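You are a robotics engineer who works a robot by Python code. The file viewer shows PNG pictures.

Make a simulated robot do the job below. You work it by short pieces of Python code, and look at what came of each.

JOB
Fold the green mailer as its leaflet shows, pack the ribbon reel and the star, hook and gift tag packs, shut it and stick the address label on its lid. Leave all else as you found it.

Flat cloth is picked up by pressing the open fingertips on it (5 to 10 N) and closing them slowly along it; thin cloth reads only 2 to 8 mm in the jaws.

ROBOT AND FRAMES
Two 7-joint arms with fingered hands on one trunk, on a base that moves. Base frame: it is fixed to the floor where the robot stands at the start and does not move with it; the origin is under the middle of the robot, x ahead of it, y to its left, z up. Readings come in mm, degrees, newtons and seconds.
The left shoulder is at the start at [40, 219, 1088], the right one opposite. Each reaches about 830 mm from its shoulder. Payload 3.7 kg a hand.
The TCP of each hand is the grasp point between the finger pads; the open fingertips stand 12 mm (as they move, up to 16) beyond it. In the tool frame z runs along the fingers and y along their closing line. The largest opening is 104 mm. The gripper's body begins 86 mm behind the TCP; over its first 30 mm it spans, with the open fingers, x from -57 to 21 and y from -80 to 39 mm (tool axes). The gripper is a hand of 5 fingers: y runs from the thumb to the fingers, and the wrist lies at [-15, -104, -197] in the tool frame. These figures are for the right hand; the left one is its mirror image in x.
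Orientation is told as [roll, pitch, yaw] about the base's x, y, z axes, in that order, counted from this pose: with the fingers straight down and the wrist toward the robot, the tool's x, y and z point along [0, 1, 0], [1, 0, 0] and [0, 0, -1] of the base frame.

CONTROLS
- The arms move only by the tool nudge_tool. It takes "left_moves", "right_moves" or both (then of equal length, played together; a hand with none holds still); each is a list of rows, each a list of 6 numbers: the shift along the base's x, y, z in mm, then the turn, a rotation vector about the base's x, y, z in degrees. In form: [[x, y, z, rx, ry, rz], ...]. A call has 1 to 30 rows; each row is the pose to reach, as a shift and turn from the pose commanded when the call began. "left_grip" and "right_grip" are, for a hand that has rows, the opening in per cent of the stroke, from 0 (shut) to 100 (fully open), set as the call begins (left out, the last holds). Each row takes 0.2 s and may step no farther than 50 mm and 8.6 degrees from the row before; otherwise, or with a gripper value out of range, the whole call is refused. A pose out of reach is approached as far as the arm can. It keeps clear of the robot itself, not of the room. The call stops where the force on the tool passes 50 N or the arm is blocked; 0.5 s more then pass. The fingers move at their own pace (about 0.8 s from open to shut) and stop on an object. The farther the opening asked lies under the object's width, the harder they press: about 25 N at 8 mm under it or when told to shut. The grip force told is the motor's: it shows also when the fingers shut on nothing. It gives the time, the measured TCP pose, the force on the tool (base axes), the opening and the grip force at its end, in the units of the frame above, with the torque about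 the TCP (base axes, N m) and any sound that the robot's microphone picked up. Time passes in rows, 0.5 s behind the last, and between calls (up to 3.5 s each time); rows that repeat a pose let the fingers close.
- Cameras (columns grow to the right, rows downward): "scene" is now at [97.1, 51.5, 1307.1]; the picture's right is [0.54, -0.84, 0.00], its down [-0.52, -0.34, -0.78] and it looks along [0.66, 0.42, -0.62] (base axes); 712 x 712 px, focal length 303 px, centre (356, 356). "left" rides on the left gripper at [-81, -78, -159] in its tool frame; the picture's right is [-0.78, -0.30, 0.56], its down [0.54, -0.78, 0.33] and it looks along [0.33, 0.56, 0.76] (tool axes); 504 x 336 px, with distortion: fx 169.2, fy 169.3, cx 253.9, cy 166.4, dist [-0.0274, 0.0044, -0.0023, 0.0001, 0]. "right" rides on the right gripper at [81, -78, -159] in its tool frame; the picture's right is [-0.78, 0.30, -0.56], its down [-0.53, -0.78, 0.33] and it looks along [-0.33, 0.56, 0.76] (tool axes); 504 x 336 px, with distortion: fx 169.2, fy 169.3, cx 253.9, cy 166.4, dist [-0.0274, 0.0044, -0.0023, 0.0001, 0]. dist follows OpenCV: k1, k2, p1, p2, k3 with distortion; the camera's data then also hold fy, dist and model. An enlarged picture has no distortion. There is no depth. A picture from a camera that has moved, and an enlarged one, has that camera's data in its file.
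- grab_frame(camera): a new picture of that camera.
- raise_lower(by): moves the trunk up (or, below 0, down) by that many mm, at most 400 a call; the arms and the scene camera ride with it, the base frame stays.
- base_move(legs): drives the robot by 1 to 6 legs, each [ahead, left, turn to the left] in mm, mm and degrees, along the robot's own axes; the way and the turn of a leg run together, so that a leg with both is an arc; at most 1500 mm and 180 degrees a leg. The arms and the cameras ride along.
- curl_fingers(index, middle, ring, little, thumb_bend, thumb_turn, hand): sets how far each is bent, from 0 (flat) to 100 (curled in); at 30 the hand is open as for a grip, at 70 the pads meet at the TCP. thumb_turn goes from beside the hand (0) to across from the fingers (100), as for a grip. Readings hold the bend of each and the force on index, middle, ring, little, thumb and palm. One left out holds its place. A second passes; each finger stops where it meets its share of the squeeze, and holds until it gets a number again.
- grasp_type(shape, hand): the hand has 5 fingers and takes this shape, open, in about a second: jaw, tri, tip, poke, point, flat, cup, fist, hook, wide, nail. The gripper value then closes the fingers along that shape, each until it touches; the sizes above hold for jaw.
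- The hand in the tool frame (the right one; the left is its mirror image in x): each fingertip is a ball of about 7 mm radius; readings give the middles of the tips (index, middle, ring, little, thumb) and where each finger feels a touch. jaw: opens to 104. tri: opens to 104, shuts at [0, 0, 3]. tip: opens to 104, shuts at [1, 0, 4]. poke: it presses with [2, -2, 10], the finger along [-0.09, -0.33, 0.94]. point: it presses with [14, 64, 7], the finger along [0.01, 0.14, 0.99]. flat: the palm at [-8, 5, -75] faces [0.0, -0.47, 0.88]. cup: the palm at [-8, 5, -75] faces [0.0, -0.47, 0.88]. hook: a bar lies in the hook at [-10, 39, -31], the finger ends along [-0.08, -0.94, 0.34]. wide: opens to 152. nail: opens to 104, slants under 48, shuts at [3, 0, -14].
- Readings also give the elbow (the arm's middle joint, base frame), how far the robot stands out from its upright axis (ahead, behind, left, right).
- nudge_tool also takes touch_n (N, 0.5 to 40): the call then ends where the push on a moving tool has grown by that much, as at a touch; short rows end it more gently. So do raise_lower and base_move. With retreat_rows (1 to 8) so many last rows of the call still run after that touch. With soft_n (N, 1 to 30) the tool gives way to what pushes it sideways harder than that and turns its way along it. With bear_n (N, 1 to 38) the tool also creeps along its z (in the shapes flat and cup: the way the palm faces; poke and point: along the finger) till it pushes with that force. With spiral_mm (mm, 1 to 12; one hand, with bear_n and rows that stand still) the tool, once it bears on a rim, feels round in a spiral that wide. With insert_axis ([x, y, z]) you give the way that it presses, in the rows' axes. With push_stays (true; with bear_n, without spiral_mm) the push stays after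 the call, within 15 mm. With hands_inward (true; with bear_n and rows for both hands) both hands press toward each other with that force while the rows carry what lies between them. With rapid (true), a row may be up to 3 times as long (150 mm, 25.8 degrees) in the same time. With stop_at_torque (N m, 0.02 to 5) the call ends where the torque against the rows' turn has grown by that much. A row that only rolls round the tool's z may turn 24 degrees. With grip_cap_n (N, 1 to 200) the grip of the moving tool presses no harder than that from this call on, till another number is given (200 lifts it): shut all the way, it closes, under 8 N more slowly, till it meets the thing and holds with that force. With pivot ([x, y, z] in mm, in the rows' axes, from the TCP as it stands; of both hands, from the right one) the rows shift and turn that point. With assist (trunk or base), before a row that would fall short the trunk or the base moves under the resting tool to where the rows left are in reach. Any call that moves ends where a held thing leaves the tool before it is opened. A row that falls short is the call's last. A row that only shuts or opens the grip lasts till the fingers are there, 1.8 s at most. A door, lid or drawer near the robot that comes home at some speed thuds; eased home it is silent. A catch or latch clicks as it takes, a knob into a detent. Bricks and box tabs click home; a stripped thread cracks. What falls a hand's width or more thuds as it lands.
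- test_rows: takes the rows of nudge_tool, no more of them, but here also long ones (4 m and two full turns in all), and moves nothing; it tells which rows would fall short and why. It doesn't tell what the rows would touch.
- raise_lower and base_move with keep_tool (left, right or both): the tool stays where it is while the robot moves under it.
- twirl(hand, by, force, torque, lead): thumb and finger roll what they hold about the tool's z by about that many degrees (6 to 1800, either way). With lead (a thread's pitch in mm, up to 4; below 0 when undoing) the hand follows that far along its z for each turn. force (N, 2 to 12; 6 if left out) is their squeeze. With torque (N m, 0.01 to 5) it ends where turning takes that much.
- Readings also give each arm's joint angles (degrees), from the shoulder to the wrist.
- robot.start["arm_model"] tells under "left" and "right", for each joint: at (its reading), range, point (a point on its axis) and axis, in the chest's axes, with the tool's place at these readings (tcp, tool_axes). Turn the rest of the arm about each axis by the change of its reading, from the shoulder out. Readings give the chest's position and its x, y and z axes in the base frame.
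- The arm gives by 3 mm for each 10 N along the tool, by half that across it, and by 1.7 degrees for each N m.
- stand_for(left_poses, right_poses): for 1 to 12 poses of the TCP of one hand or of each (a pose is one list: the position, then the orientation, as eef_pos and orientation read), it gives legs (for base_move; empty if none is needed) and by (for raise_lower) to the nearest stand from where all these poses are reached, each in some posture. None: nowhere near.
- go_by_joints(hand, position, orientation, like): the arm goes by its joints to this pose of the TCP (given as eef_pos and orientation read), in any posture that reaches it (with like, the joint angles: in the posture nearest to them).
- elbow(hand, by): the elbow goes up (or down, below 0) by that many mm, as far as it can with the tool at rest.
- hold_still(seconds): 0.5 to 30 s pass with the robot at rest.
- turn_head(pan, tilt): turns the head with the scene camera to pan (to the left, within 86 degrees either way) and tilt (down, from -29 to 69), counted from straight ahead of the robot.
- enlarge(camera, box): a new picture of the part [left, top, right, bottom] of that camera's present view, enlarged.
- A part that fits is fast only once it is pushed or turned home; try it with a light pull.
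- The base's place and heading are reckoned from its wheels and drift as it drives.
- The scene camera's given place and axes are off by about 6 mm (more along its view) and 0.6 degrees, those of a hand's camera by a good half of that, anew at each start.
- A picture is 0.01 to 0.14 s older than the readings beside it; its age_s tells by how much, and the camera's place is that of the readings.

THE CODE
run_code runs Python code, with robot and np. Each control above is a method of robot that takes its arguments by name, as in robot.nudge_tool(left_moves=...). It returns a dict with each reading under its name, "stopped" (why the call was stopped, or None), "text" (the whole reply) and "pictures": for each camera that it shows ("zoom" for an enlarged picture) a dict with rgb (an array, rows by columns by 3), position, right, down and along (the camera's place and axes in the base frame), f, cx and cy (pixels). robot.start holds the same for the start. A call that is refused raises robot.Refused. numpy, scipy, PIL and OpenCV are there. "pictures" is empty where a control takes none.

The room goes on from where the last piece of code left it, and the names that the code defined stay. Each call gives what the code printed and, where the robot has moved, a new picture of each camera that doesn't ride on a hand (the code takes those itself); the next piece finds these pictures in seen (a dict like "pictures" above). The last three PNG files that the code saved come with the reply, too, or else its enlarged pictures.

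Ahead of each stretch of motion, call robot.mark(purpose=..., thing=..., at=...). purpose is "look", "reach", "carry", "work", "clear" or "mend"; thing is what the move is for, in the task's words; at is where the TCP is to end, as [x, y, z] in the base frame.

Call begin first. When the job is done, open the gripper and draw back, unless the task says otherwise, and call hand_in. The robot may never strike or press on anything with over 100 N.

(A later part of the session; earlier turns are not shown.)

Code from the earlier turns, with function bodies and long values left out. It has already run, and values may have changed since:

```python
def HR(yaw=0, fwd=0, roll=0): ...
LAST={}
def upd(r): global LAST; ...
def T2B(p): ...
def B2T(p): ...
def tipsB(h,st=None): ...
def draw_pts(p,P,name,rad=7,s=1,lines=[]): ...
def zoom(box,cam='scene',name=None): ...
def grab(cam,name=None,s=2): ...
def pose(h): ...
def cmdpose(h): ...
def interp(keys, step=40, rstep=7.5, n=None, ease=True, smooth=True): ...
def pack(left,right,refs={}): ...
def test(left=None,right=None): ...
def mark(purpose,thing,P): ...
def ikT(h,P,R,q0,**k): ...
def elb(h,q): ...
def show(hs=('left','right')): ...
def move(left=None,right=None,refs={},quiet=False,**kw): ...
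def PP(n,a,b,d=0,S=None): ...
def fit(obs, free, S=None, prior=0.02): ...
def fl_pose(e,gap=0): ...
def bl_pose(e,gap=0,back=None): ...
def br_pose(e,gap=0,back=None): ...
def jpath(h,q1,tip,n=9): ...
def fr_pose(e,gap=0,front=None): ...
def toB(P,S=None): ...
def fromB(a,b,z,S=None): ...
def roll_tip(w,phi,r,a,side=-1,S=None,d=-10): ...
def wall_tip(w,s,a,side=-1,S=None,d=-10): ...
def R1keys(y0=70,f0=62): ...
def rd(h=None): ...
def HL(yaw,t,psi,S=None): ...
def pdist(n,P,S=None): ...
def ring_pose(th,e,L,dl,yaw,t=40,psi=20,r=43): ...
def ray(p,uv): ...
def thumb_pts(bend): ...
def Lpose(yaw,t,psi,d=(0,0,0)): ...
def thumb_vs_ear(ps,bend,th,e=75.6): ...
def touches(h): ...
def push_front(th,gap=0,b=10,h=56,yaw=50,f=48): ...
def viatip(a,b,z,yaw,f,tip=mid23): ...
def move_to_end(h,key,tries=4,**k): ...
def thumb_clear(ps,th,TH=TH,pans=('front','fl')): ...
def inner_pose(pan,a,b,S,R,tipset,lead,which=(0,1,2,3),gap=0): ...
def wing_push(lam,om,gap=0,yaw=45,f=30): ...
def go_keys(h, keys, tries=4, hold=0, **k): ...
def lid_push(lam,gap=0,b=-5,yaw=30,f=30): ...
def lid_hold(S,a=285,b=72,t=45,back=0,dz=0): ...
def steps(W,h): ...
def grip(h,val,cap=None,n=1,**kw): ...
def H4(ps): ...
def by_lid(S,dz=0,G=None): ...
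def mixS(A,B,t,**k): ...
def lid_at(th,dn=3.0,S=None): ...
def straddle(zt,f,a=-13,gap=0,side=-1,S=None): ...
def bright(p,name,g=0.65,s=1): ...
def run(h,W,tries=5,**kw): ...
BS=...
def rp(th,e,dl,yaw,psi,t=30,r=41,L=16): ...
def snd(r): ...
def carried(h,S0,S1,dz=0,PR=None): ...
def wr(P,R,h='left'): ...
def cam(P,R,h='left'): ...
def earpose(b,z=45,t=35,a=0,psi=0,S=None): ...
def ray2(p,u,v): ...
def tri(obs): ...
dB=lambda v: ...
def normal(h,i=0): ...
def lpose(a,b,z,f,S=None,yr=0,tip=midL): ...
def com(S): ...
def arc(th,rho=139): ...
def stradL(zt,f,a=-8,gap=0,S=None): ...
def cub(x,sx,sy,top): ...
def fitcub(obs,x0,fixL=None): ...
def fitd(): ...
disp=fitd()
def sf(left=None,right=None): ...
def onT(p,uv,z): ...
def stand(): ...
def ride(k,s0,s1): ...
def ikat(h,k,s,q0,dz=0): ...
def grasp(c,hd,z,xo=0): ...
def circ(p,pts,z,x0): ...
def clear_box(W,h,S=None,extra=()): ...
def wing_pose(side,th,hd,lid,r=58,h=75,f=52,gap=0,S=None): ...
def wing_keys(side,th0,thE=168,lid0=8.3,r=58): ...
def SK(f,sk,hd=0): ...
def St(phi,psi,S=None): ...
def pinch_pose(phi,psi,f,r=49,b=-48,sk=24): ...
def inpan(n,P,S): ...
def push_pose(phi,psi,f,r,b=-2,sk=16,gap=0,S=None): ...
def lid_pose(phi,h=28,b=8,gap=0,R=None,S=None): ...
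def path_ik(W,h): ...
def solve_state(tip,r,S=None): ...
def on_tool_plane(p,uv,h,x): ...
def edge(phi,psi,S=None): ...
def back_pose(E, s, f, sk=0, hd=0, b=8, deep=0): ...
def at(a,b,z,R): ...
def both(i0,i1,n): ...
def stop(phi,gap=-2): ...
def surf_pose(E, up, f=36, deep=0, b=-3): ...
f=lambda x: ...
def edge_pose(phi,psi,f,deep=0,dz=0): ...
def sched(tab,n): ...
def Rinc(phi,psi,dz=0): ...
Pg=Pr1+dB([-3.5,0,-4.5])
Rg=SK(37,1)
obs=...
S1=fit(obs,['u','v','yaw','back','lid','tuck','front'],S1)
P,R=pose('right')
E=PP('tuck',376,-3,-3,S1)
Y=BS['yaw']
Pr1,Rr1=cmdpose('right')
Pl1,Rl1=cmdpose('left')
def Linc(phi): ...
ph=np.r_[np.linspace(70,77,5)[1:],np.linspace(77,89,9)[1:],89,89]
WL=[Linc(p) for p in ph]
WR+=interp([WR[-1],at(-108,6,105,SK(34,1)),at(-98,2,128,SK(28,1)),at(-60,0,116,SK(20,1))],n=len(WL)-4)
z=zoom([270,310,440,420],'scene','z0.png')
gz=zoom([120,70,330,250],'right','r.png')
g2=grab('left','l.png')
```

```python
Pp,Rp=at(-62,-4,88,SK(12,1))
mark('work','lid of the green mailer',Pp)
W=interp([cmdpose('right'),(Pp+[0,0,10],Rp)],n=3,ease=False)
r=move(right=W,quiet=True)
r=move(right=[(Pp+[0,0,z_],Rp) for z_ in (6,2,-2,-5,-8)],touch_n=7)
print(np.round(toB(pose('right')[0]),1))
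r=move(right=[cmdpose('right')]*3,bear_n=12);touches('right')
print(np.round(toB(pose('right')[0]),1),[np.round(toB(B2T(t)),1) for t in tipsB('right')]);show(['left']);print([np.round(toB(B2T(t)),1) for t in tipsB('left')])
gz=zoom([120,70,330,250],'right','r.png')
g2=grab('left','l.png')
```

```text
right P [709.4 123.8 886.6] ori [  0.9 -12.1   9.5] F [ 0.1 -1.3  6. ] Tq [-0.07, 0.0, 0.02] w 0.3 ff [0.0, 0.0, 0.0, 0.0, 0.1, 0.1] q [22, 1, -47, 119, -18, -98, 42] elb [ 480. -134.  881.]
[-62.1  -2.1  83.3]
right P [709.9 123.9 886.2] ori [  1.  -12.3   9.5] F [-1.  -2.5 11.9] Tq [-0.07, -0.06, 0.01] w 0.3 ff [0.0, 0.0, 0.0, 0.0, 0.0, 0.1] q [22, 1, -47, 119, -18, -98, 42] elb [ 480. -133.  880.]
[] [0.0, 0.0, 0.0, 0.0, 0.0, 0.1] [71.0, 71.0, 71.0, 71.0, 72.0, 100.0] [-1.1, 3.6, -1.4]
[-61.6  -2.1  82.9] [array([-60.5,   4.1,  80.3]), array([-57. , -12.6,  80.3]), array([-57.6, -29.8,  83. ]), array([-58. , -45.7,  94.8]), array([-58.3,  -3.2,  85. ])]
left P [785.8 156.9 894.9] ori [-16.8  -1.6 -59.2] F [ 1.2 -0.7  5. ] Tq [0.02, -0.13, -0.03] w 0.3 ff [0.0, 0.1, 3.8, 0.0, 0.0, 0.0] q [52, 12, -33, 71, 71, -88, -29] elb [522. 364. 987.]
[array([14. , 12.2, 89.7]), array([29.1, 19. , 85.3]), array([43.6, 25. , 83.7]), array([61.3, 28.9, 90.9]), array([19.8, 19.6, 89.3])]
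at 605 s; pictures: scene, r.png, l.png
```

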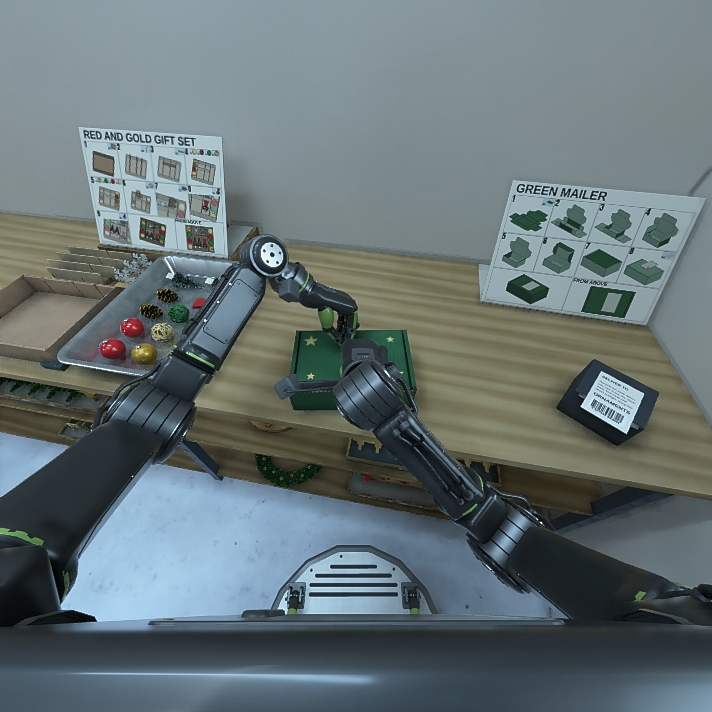

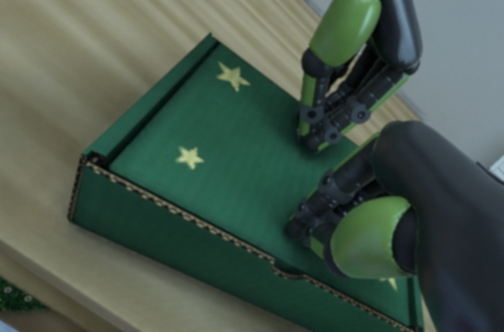

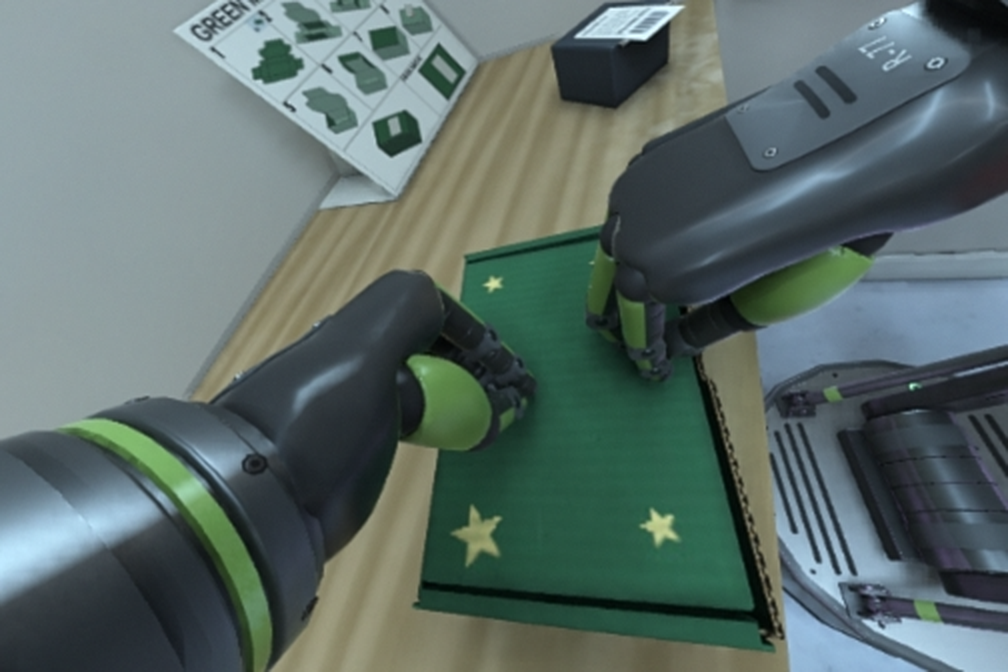

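```python
zd=zoom([545,345,670,455],'scene','d.png')
gd=zoom([262,0,362,66],'left','d2.png')
print(disp)
```

```text
[ 780.6 -375.8  -34.2  108.   118.9   71.5]
at 605 s; pictures: d.png, d2.png
```

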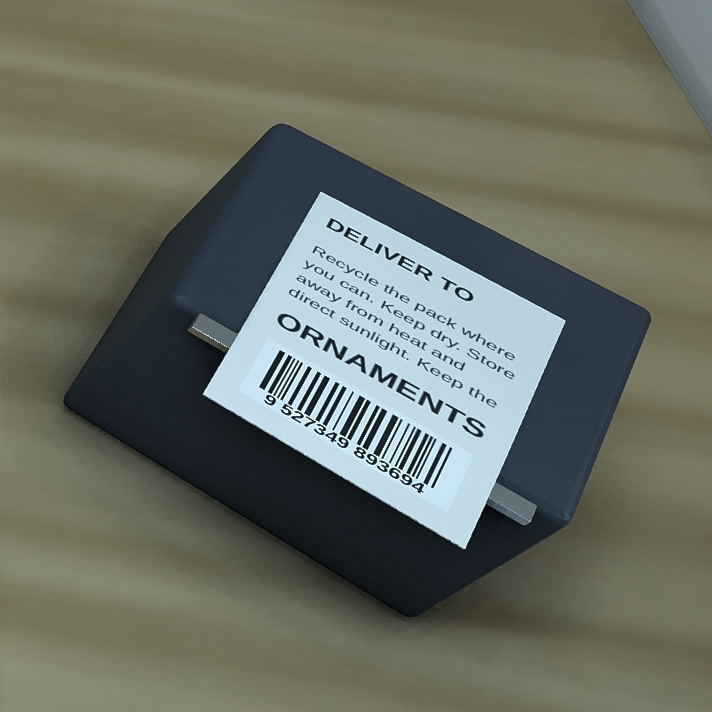

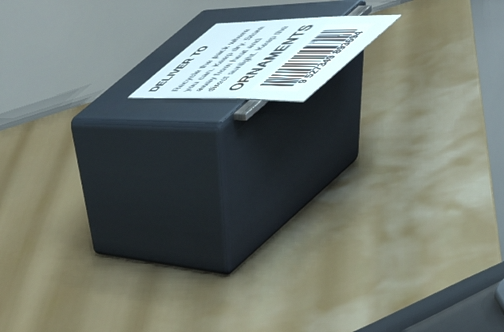

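```python
pairs={'TL':((321,192),(129,97)),'TR':((565,321),(226,23)),'BR':((467,549),(401,15)),'BL':((203,395),(304,102)),'barL':((188,329),(243,115)),'barL0':((200,312),(233,114)),'footFL':((65,403),(229,273)),'topBL':((279,124),(72,118))}
LB={}
for k,(a,b) in pairs.items():
    X,e=tri([(zd,*a),(gd,*b)]);LB[k]=B2T(X);print(k,np.round(LB[k],1),np.round(e,1),np.round(onT(zd,a,873),1))
Cs=np.array([LB[k] for k in('TL','TR','BR','BL')]);print([round(np.linalg.norm(Cs[i]-Cs[(i+1)%4]),1) for i in range(4)])
for zz_ in (869,871,873,875):
    C2=np.array([onT(zd,pairs[k][0],zz_) for k in('TL','TR','BR','BL')]);print(zz_,[round(np.linalg.norm(C2[i]-C2[(i+1)%4]),1) for i in range(4)],np.round(C2.mean(0),1),np.degrees(np.arctan2(*(C2[0]+C2[1]-C2[2]-C2[3])[[1,0]])))
print(np.round(onT(zd,(65,403),800.3),1),np.round(onT(zd,(410,617),800.3),1))
```

```text
TL [ 818.4 -363.1  877.1] [0.3 0.3] [ 821.7 -366.5  873. ]
TR [ 771.4 -422.1  878.4] [1.5 1.5] [ 777.7 -429.   873. ]
BR [ 682.5 -361.4  875.8] [0.5 0.5] [ 683.7 -363.4  873. ]
BL [ 725.7 -298.3  875.5] [0.3 0.3] [ 727.1 -299.9  873. ]
barL [ 753.1 -302.   875.2] [1.5 1.5] [ 753.  -302.6  873. ]
barL0 [ 758.9 -306.6  875.9] [0.4 0.4] [ 760.8 -308.6  873. ]
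footFL [ 765.  -301.   803.3] [0.3 0.3] [ 716.4 -254.8  873. ]
topBL [ 850.5 -359.9  876.3] [1. 1.] [ 852.4 -362.1  873. ]
[np.float64(75.4), np.float64(107.7), np.float64(76.5), np.float64(113.2)]
869 [np.float64(77.0), np.float64(115.6), np.float64(77.5), np.float64(116.7)] [ 755.6 -368.2  869. ] -35.02631150517152
871 [np.float64(76.7), np.float64(115.2), np.float64(77.2), np.float64(116.2)] [ 754.1 -366.5  871. ] -35.02631150517154
873 [np.float64(76.4), np.float64(114.7), np.float64(76.9), np.float64(115.7)] [ 752.5 -364.7  873. ] -35.0263115051715
875 [np.float64(76.0), np.float64(114.2), np.float64(76.6), np.float64(115.2)] [ 751.  -362.9  875. ] -35.02631150517153
[ 766.8 -302.7  800.3] [ 699.  -398.2  800.3]
at 605 s; pictures: none, as the robot has not moved
```

```python
HL_=-35.0;eL=np.array([np.cos(np.radians(HL_)),np.sin(np.radians(HL_)),0]);sL=np.array([-eL[1],eL[0],0])
C2=np.array([onT(zd,pairs[k][0],874.5) for k in('TL','TR','BR','BL')]);LF=(C2[2]+C2[3])/2;print(np.round(LF,1))
Rpk=HR(HL_,73)
Ppk=LF+eL*14.5-Rpk@np.array([-2,0,3.5])
print(np.round(Ppk,1))
P0,R0=pose('right')
KD=[(P0+[0,0,35],R0),(np.array([690,-60,935.]),HR(0,36)),(np.array([662,-230,905.]),HR(-24,62)),(Ppk-eL*48+[0,0,2],Rpk),(Ppk,Rpk)]
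Ppl=fromB(-57+14.5,-20,98)-HR(Y,75)@np.array([-2,0,3.5])
KE=[(Ppk+[0,0,30]-eL*10,Rpk),(np.array([690,-200,935.]),HR(-18,73)),(Ppl+dB([-10,-30,35]),HR(Y,74)),(Ppl,HR(Y,75))]
W=interp([(P0,R0)]+KD+KE,step=45,rstep=10,ease=False)
for dz in (0,-110):
    q=LAST['right_joint angles'];print('dz',dz)
    for i,(P,R) in enumerate(W):
        q,e=ikT('right',P-[0,0,dz],R,q)
        if i%2==0 or i==len(W)-1: print(np.round(P),np.round(q).astype(int),round(e,1),np.round(elb('right',q)+[0,0,dz]))
test(right=KD+KE)
```

```text
[ 704.4 -330.4  874.5]
[ 714.7 -335.2  875.5]
dz 0
[710. 123. 923.] [  26   -1  -46  121  -18 -103   40] 0.0 [ 497. -119.  888.]
[702.  48. 932.] [ 17  11 -47 135 -29 -98  42] 0.0 [ 463. -189.  871.]
[690. -61. 935.] [  3  31 -46 141 -44 -84  58] 27.1 [ 407. -304.  889.]
[ 673. -148.  925.] [-14  44 -42 141 -68 -82  80] 12.7 [ 344. -378.  934.]
[ 662. -234.  904.] [-25  50 -35 132 -81 -89  99] 0.0 [ 316. -406.  967.]
[ 681. -315.  877.] [-25  47 -28 115 -86 -92 112] 0.0 [ 312. -397.  957.]
[ 703. -321.  913.] [-26  51 -22 120 -82 -87 109] 0.0 [ 318. -411.  973.]
[ 691. -229.  933.] [-24  46 -29 128 -90 -81 103] 0.0 [ 313. -395.  954.]
[ 693. -136.  936.] [-17  38 -39 127 -96 -73  97] 0.0 [ 322. -355.  916.]
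[704. -42. 937.] [ -9  28 -47 123 -98 -65  93] 0.0 [ 346. -302.  882.]
[718.  45. 937.] [ -1  20 -52 116 -97 -59  92] 0.0 [ 376. -254.  864.]
[728. 111. 902.] [   6   13  -58  101 -102  -60  100] 0.0 [ 403. -210.  858.]
dz -110
[710. 123. 923.] [  30  -20  -34  124  -30 -112   17] 8.7 [494. -17. 813.]
[702.  48. 932.] [  26  -13  -35  139  -35 -111   13] 0.0 [484. -58. 788.]
[690. -61. 935.] [  27    0  -36  141  -42 -112   18] 62.3 [ 508. -126.  783.]
[ 673. -148.  925.] [  8  34 -53 141 -72 -98  61] 75.3 [ 430. -313.  789.]
[ 662. -234.  904.] [-22  48 -29 141 -83 -87  88] 39.8 [ 323. -399.  847.]
[ 681. -315.  877.] [-32  53 -14 136 -78 -89  97] 0.0 [ 307. -423.  882.]
[ 703. -321.  913.] [-33  55  -5 139 -70 -84  94] 0.0 [ 314. -432.  894.]
[ 691. -229.  933.] [-23  46 -20 141 -84 -76  89] 22.0 [ 320. -395.  844.]
[ 693. -136.  936.] [-15  31 -31 141 -89 -64  79] 19.8 [ 322. -325.  786.]
[704. -42. 937.] [ -7  21 -40 141 -82 -57  65] 0.0 [ 349. -266.  757.]
[718.  45. 937.] [  2  13 -47 133 -79 -53  63] 0.0 [ 385. -217.  746.]
[728. 111. 902.] [  7  10 -53 119 -87 -53  74] 0.0 [ 407. -190.  746.]
TEST: right hand would fall short: row 2, 3 (row 2: joint 4 at its end (1 is at the shoulder); short by 43.0 mm and 6.0 degrees; another posture of the arm reaches the last pose; with assist the robot looks for a place from which the rows are in reach)
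right fingertips at the last pose, as now bent (base frame): [[525.0, 520.0, 900.0], [537.0, 509.0, 903.0], [547.0, 495.0, 903.0], [550.0, 476.0, 908.0], [528.0, 513.0, 905.0]]
at 605 s; pictures: scene
```

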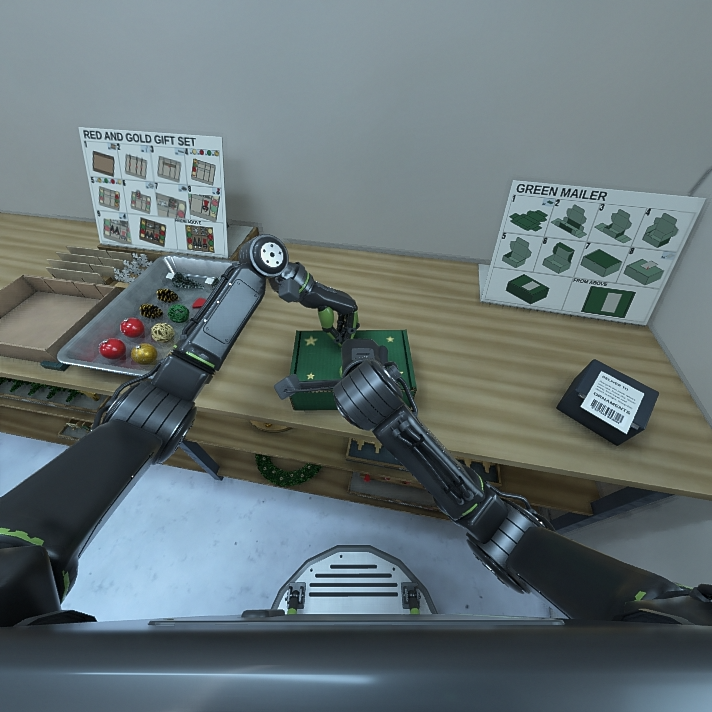

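```python
P0,R0=pose('right');refR=(P0+R0[:,2]*0.63*12,R0)
KD=[(P0+[0,0,30],HR(Y,16)),(np.array([735,30,928.]),HR(5,42)),(np.array([718,-115,912.]),HR(-10,62)),(np.array([672,-250,892.]),HR(-27,71)),(Ppk-eL*46+[0,0,1],Rpk)]
W1=[(P0+[0,0,2],R0),(P0+[0,0,12],R0)]
W2=interp([W1[-1]]+KD,step=34,rstep=7)
Rpin=HR(Y-70,8)
Phov=fromB(62,20,140)
WL=interp([cmdpose('left'),(pose('left')[0]+[0,0,14],pose('left')[1]),(Phov,Rpin)],n=9)
print(len(W2),steps(W1+W2,'right'))
t=test(right=KD)
if 'every row' in t['text']:
    mark('clear','green mailer',W1[-1][0])
    r=upd(robot.nudge_tool(**pack(WL[:2],W1,{'right':refR})));print(r['stopped'])
    mark('reach','address label',KD[-1][0])
    WL2=WL[2:]+[WL[-1]]*(len(W2)+1-len(WL[2:]))
    r=move(left=WL2,right=W2+[W2[-1]],right_grip=34)
    P,R=pose('right');print([np.round(R.T@(B2T(t)-P),1) for t in tipsB('right')])
z=zoom([270,310,440,420],'scene','z0.png')
g=grab('right','r.png')
g2=grab('left','l.png')
```

```text
19 (np.float64(33.7), np.float64(6.6))
TEST: every row is in reach
right fingertips at the last pose, as now bent (base frame): [[732.0, 149.0, 874.0], [734.0, 132.0, 877.0], [731.0, 116.0, 878.0], [720.0, 100.0, 883.0], [730.0, 142.0, 879.0]]
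None
left P [829.  165.3 943.8] ori [ -0.3  -7.6 -60.5] F [ 0.4  0.2 -0.1] Tq [0.0, -0.01, -0.02] w 0.3 ff [0.0, 0.0, 0.1, 0.1, 0.0, 0.0] q [54, 14, -33, 78, 65, -82, -33] elb [527. 379. 999.]
right P [ 677.9 -308.1  876.4] ori [  0.1 -73.2 -34.8] F [-0.3  0.4 -0.3] Tq [0.03, -0.03, -0.04] w 33.9 ff [0.0, 0.0, 0.0, 0.0, 0.0, 0.0] q [-20, 51, -36, 115, -84, -99, 112] elb [ 337. -406.  965.]
[array([ 6. , 23.8,  4.4]), array([-11.2,  25.7,   4. ]), array([-28.3,  25. ,   1. ]), array([-42.9,  26.9, -11.8]), array([ -0.7, -26.4,   3. ])]
at 611 s; pictures: scene, z0.png, r.png, l.png
```

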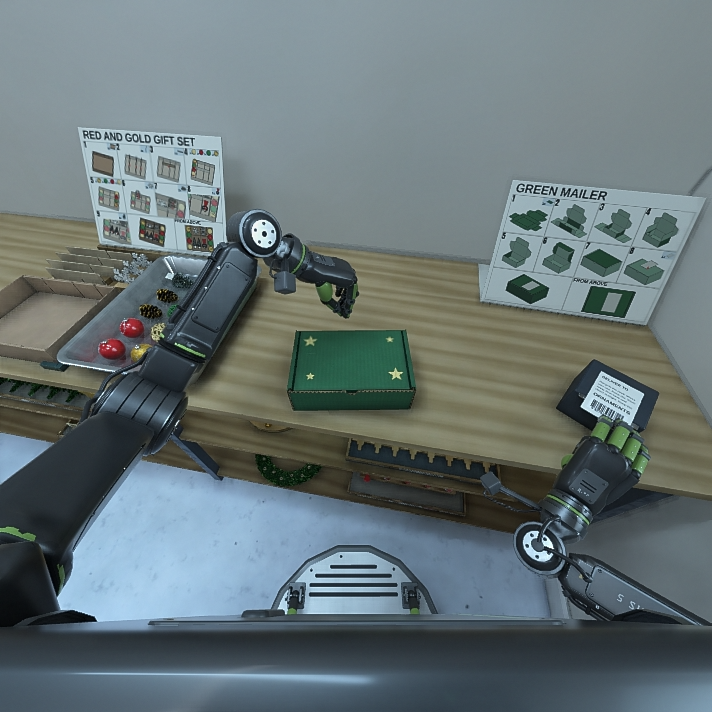

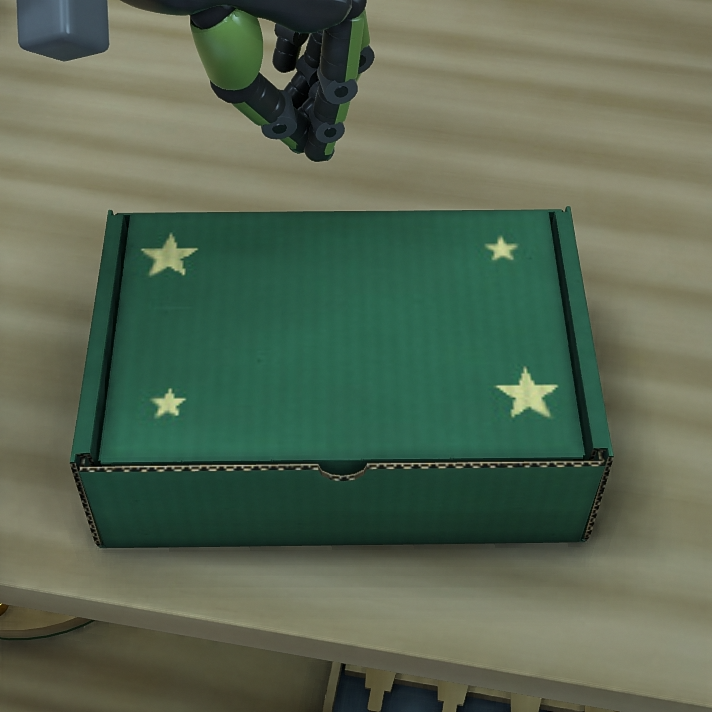

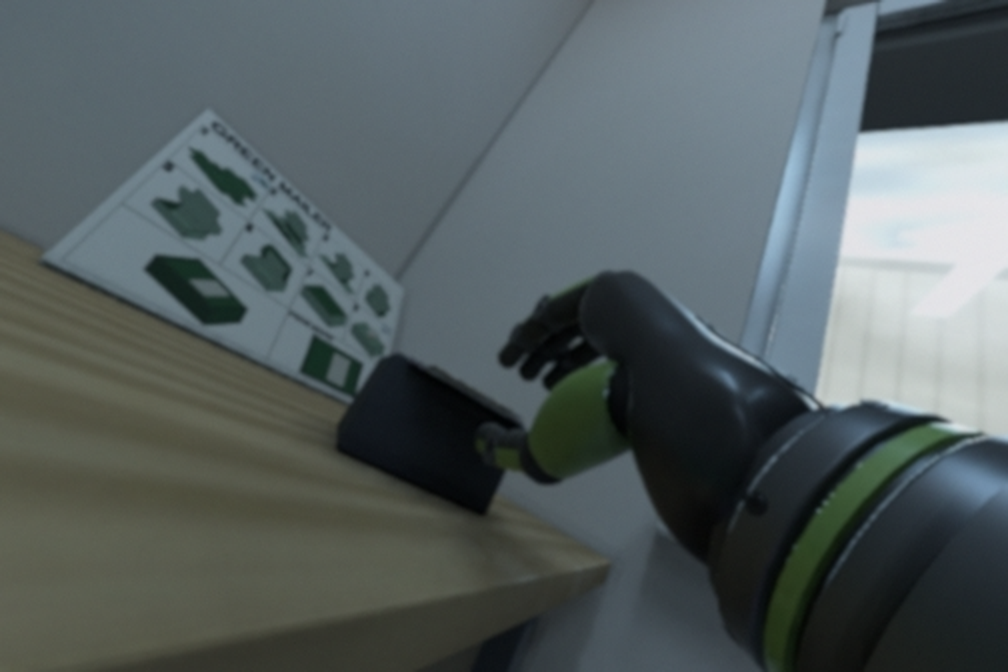

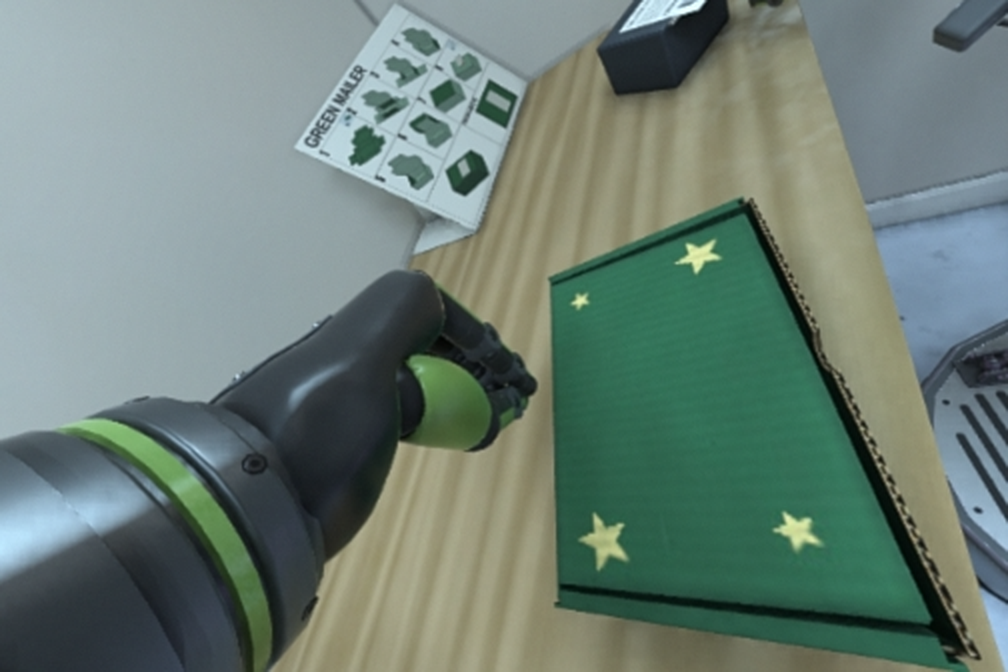

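```python
gz=zoom([180,160,290,250],'right','r.png')
draw_pts(gz,[T2B(c) for c in C2]+list(tipsB('right')),'a.png',s=2,lines=[[T2B(c) for c in list(C2)+[C2[0]]]])
obs=[(z,'lid',305,109.5,(100,461),-3),(z,'lid',305,-109.5,(585,457),-3),(z,'lid',154,109.5,(130,213),-3),(z,'lid',154,-109.5,(549,210),-3),(z,'front',-154,117.5,(76,469),-1.5),(z,'front',-154,-117.5,(607,462),-1.5),
     (z,'base',-77.5,120.5,(98,547),-3),(z,'base',-77.5,-120.5,(587,541),-3),
     (g2,'lid',305,-109.5,(742/2,213/2),-3),(g2,'lid',305,109.5,(930/2,623/2),-3),(g2,'lid',154,109.5,(560/2,584/2),-3),(g2,'lid',154,-109.5,(551/2,286/2),-3),(g2,'front',-154,-117.5,(750/2,201/2),-1.5)]
S1=St(90,90)
S1=fit(obs,['u','v','yaw','back','lid','front'],S1);print(S1['back']+S1['lid']-90)
for k,uv,uv2 in (('FL',(100,461),(930,623)),('FR',(585,457),(742,213)),('BL',(130,213),(560,584)),('BR',(549,210),(551,286))):
    X,e=tri([(z,*uv),(g2,uv2[0]/2,uv2[1]/2)]);print(k,np.round(toB(B2T(X),S1),1),np.round(e,1))
zd2=zoom([545,345,670,455],'scene','d.png')
```

```text
{'u': 767.0, 'v': 135.5, 'yaw': 10.4, 'back': 91.5, 'lid': 90.2, 'front': 87.0} res [ 1.5  0.1 -1.8 -1.4  2.3  1.7 -1.7  1.3  5.2  0.1 -3.6  1.   3.6  0.6 -2.7  0.5  1.4  1.7 -0.1  2.3 -1.4  0.1  0.   1.   0.3  0.4]
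91.68862818424176
FL [-73.8 107.6  70. ] [3.1 3.1]
FR [ -74.1 -111.9   71.3] [1.9 1.9]
BL [ 68.8 107.4  85.1] [1.5 1.5]
BR [  74.4 -110.    78.4] [0.1 0.1]
at 611 s; pictures: r.png, a.png, d.png
```

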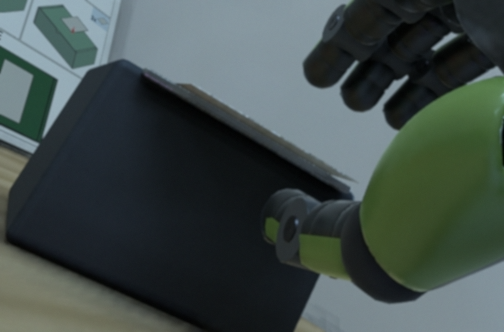

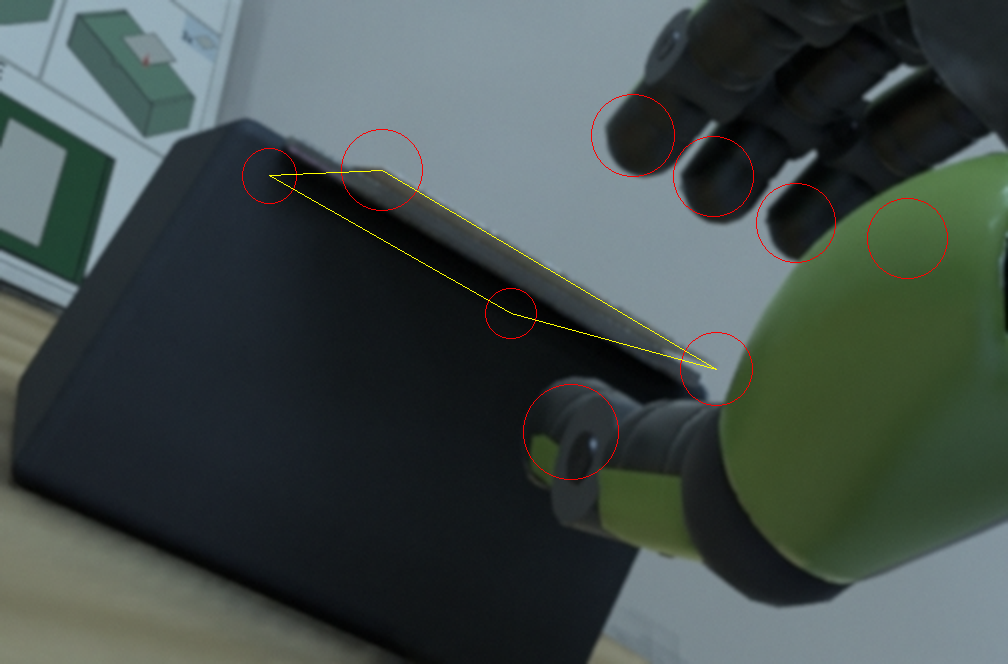

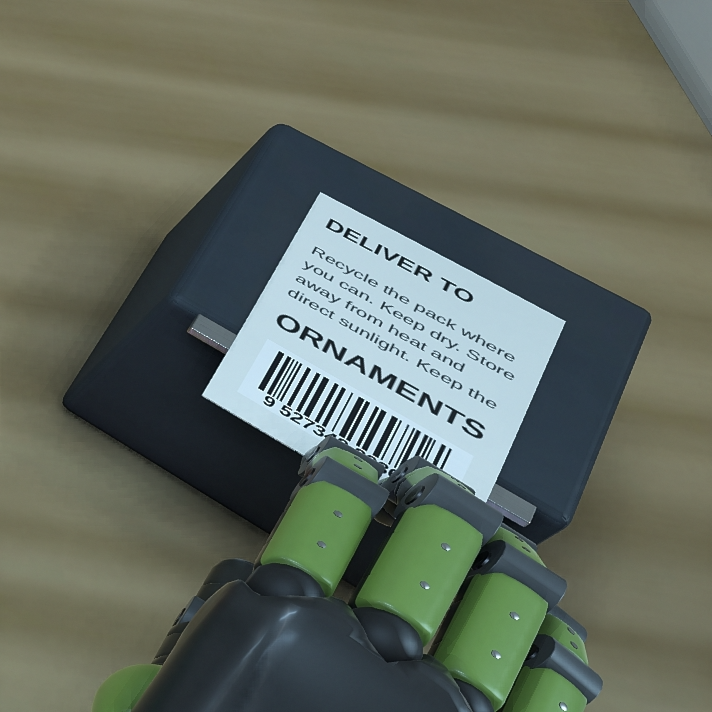

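```python
BS.update(u=767.0,v=135.5,yaw=10.4,back=91.0,lid=90.5,front=87.0,tuck=88,wl=90,wr=90);Y=BS['yaw']
Ppk2=Ppk+[0,0,0.8]
mark('reach','address label',Ppk2)
W=interp([cmdpose('right'),(Ppk2,Rpk)],n=6)
r=move(right=W+[W[-1]],touch_n=4)
print(np.round(pose('right')[0]-Ppk2,1))
if not r['stopped']:
    r=grip('right',0,cap=12)
P,R=pose('right');print([np.round(R.T@(B2T(t)-P),1) for t in tipsB('right')])
gz=zoom([180,140,310,250],'right','r.png')
zd2=zoom([545,345,670,455],'scene','d.png')
```

```text
right P [ 714.  -334.4  876.6] ori [  0.9 -73.  -36. ] F [-0.9 -0.1  0.5] Tq [0.04, 0.01, 0.02] w 33.9 ff [0.1, 0.1, 0.0, 0.1, 0.0, 0.1] q [-17, 53, -33, 111, -78, -94, 115] elb [ 349. -413.  972.]
[-0.7  0.7  0.3]
None t 614.9 w 0.2 gf 12.2
right P [ 713.6 -334.9  877.9] ori [  0.9 -73.3 -36. ] F [ 0.  -0.6  4.5] Tq [-0.07, -0.01, -0.04] w 0.2 ff [4.9, 0.7, 2.6, 0.1, 2.9, 0.0] q [-17, 53, -33, 111, -78, -94, 115] elb [ 350. -414.  971.]
['right_touch: [[6.5, -1.2, 5.6], [-12.2, -1.3, 5.7], [-28.1, -1.9, 2.8], -, [-0.3, -3.2, -1.7]]'] [4.9, 0.7, 2.6, 0.1, 2.9, 0.0] [68.0, 70.0, 71.0, 71.0, 70.0, 100.0] [-0.2, -8.6, 2.1]
[array([6.3, 3.6, 4.2]), array([-11.7,   5. ,   4.4]), array([-28.3,   3.3,   0.7]), array([-42.7,   3.9, -11.9]), array([-0.2, -8.6,  2.1])]
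at 615 s; pictures: scene, r.png, d.png
```

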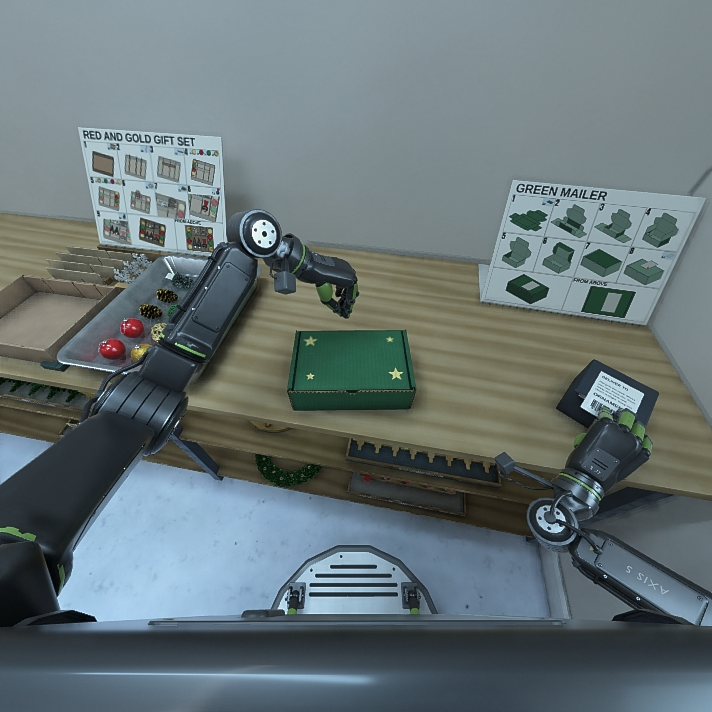

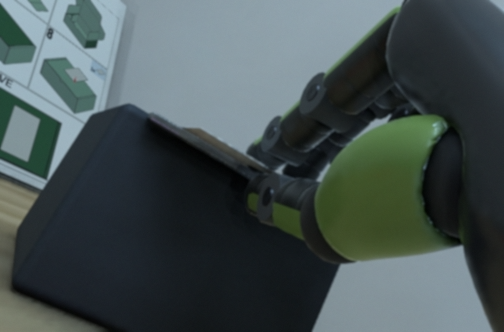

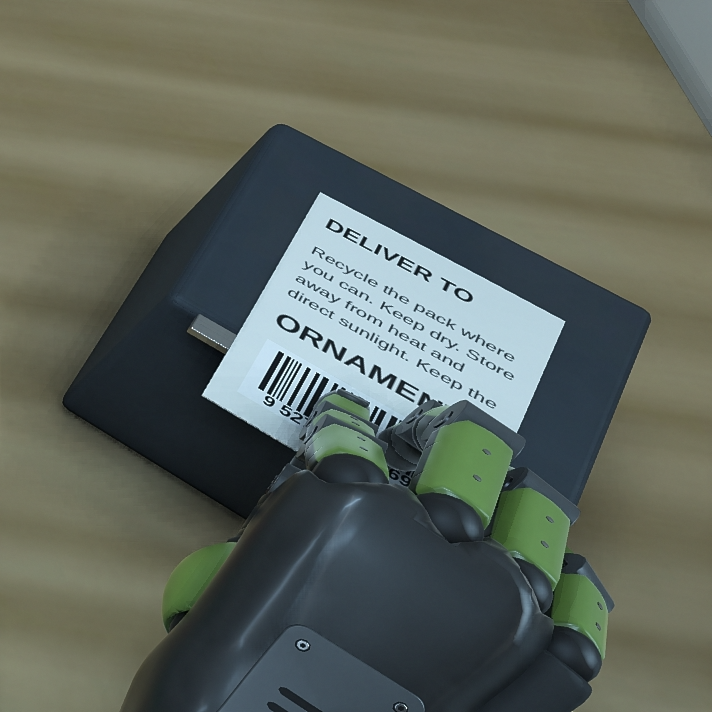

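```python
Pk,Rk=cmdpose('right')
mark('carry','address label',Pk+[0,0,45]-eL*25)
W=[(Pk+[0,0,z_]-eL*b_,Rk) for z_,b_ in ((2,0.5),(5,1.5),(9,3),(14,6),(20,9))]
r=move(right=W,touch_n=12);touches('right')
P,R=pose('right');print([np.round(R.T@(B2T(t)-P),1) for t in tipsB('right')])
gz=zoom([180,140,310,250],'right','r.png')
zd2=zoom([545,345,670,455],'scene','d.png')
gd=zoom([280,0,400,80],'left','d2.png')
```

```text
right P [ 706.4 -330.1  897. ] ori [  0.7 -72.9 -35.7] F [ 0.3 -0.7  0.7] Tq [-0.02, -0.02, -0.02] w 0.2 ff [7.0, 3.4, 0.1, 0.0, 11.2, 0.0] q [-19, 56, -33, 116, -77, -96, 112] elb [ 351. -422.  986.]
['right_touch: [[7.5, -1.7, 3.9], [-10.3, -0.9, 3.7], -, -, [1.5, -2.4, 3.1]]'] [7.0, 3.4, 0.1, 0.0, 11.2, 0.0] [70.0, 71.0, 72.0, 72.0, 70.0, 100.0] [-0.1, -7.5, 2.8]
[array([6.7, 2. , 3.5]), array([-11.7,   5. ,   4.4]), array([-26.5,  -0.5,  -1.5]), array([-41.5,   1.8, -12.3]), array([-0.1, -7.5,  2.8])]
at 616 s; pictures: scene, r.png, d.png, d2.png
```

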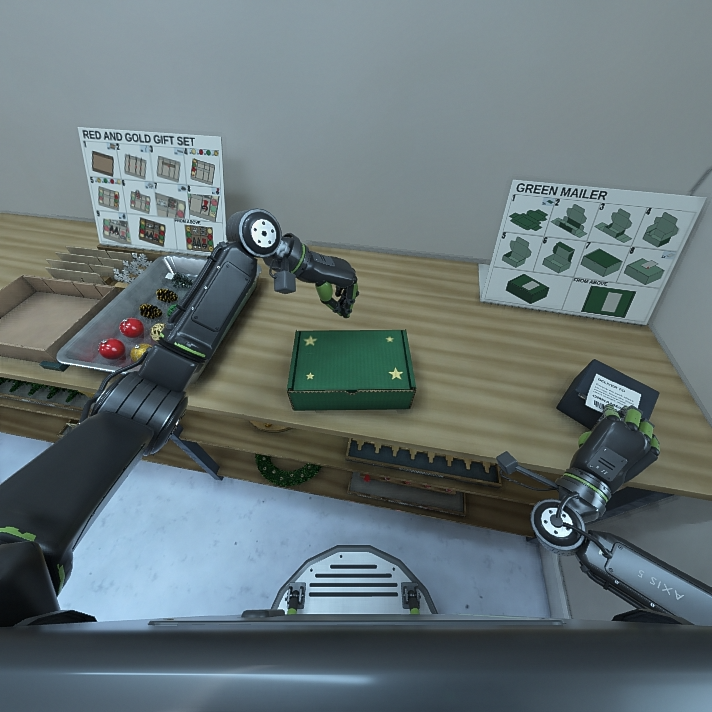

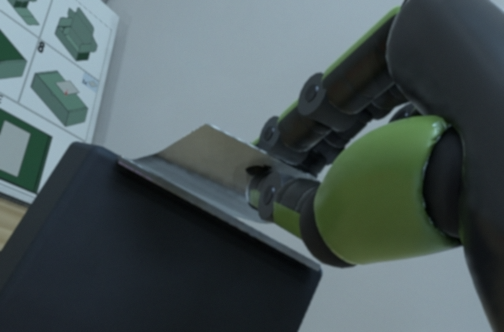

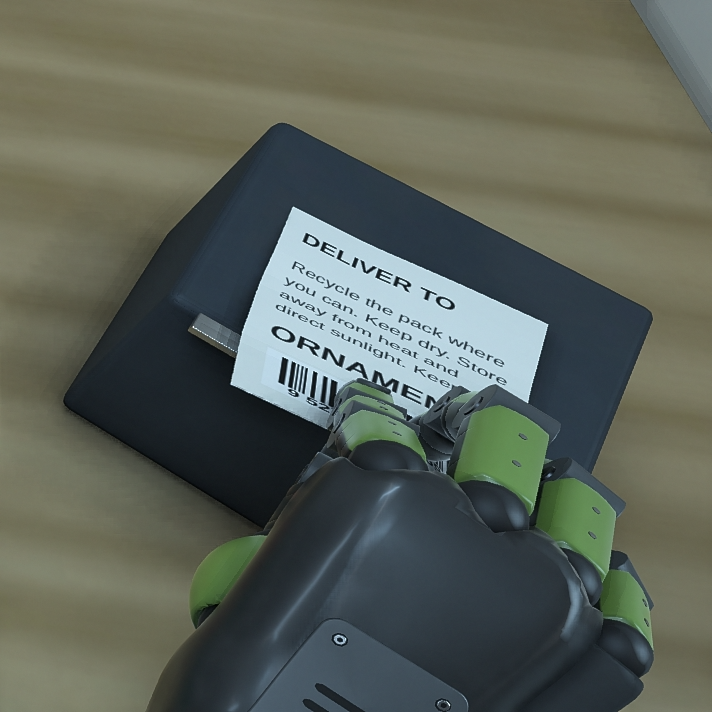

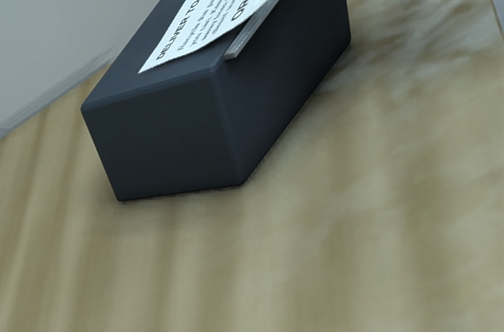

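```python
K=[(np.array([694,-318,935.]),HR(-34,74)),(np.array([700,-230,955.]),HR(-20,76)),(np.array([708,-110,955.]),HR(-5,77))]
W=interp([cmdpose('right')]+K,step=24,rstep=5)
t=test(right=W)
if 'every row' in t['text']:
    r=run('right',W+[W[-1]]);touches('right')
zd2=zoom([400,330,560,460],'scene','d.png')
g=grab('right','r.png')
g2=grab('left','l.png')
```

```text
TEST: every row is in reach
right fingertips at the last pose, as now bent (base frame): [[640.0, 331.0, 956.0], [650.0, 316.0, 959.0], [653.0, 299.0, 955.0], [652.0, 281.0, 959.0], [641.0, 324.0, 947.0]]
right P [ 708.3 -109.7  954.2] ori [  0.3 -77.2  -5.4] F [ 0.4 -0.7 -0.4] Tq [-0.0, 0.01, -0.03] w 0.2 ff [6.6, 3.9, 0.0, 0.1, 10.6, 0.0] q [-6, 45, -49, 127, -94, -76, 100] elb [ 376. -371.  933.]
['right_touch: [[6.4, -0.8, 3.9], [-10.0, -1.4, 2.6], -, -, [0.1, -2.4, 2.7]]'] [6.6, 3.9, 0.0, 0.1, 10.6, 0.0] [69.0, 71.0, 72.0, 72.0, 70.0, 100.0] [0.7, -7.2, 2.4]
at 620 s; pictures: scene, d.png, r.png, l.png
```

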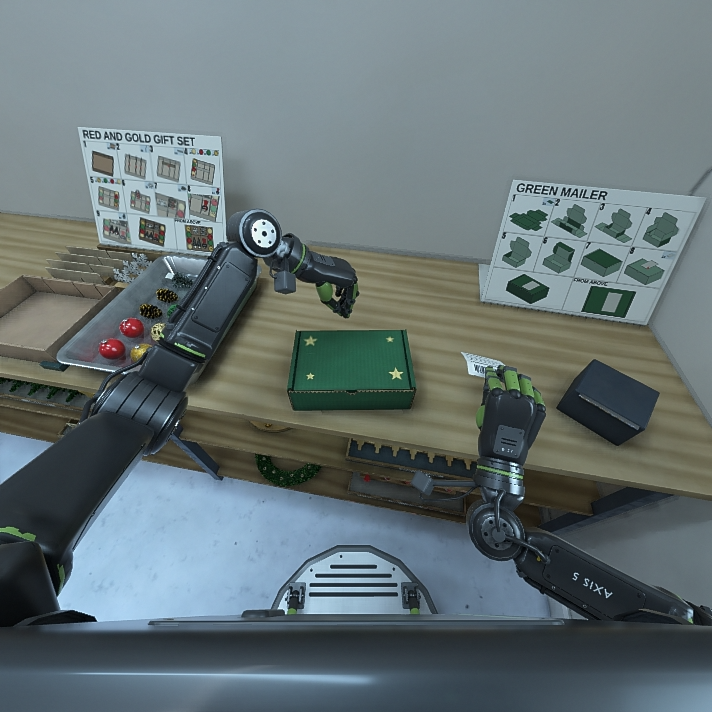

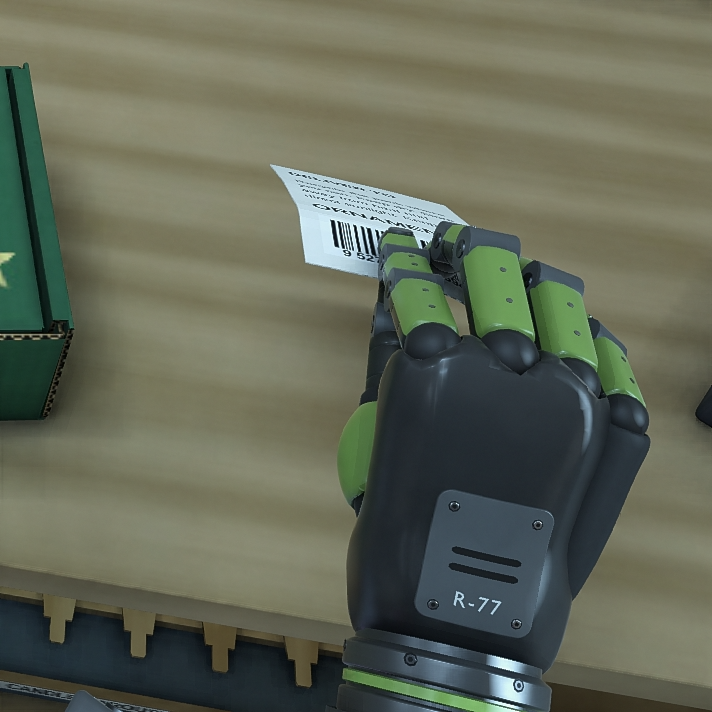

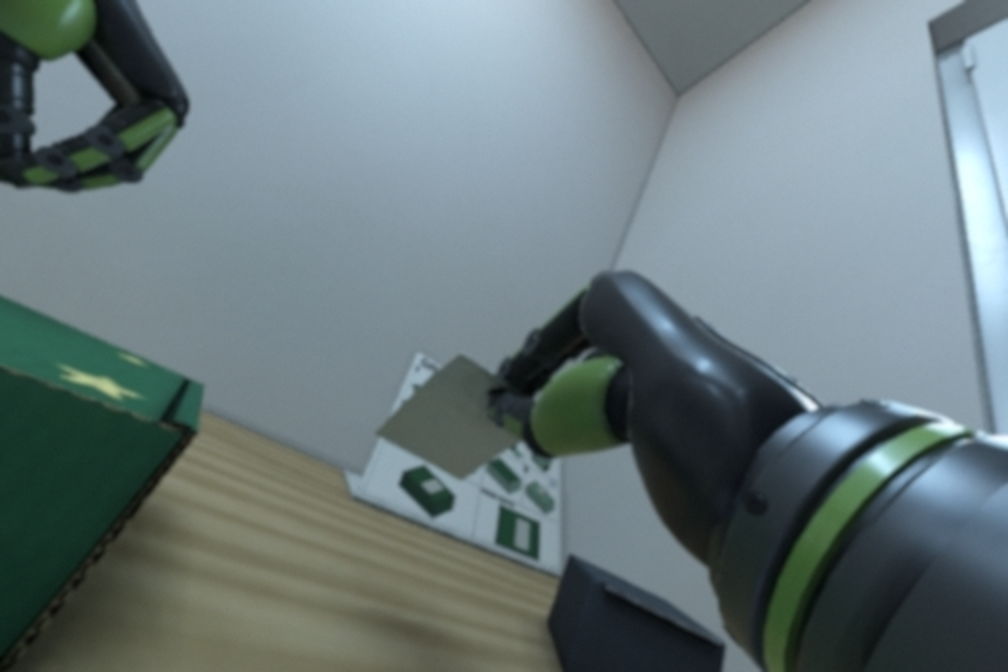

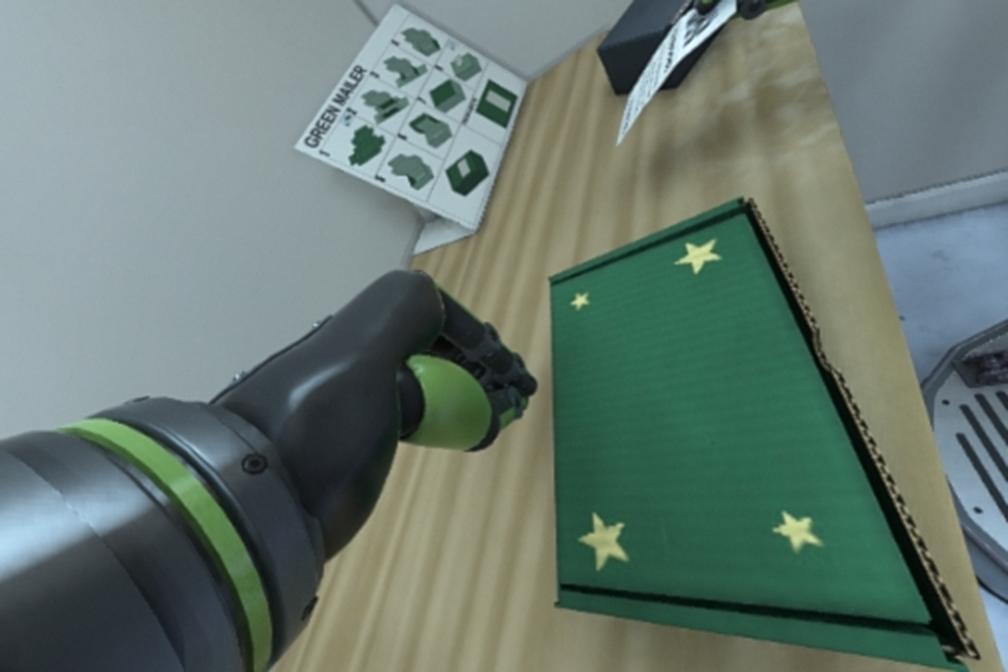

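```python
zs=zoom([450,340,520,400],'scene','d.png')
gz=zoom([175,165,295,245],'right','r.png')
gl=zoom([290,0,410,80],'left','l.png')
```

```text
at 620 s; pictures: d.png, r.png, l.png
```

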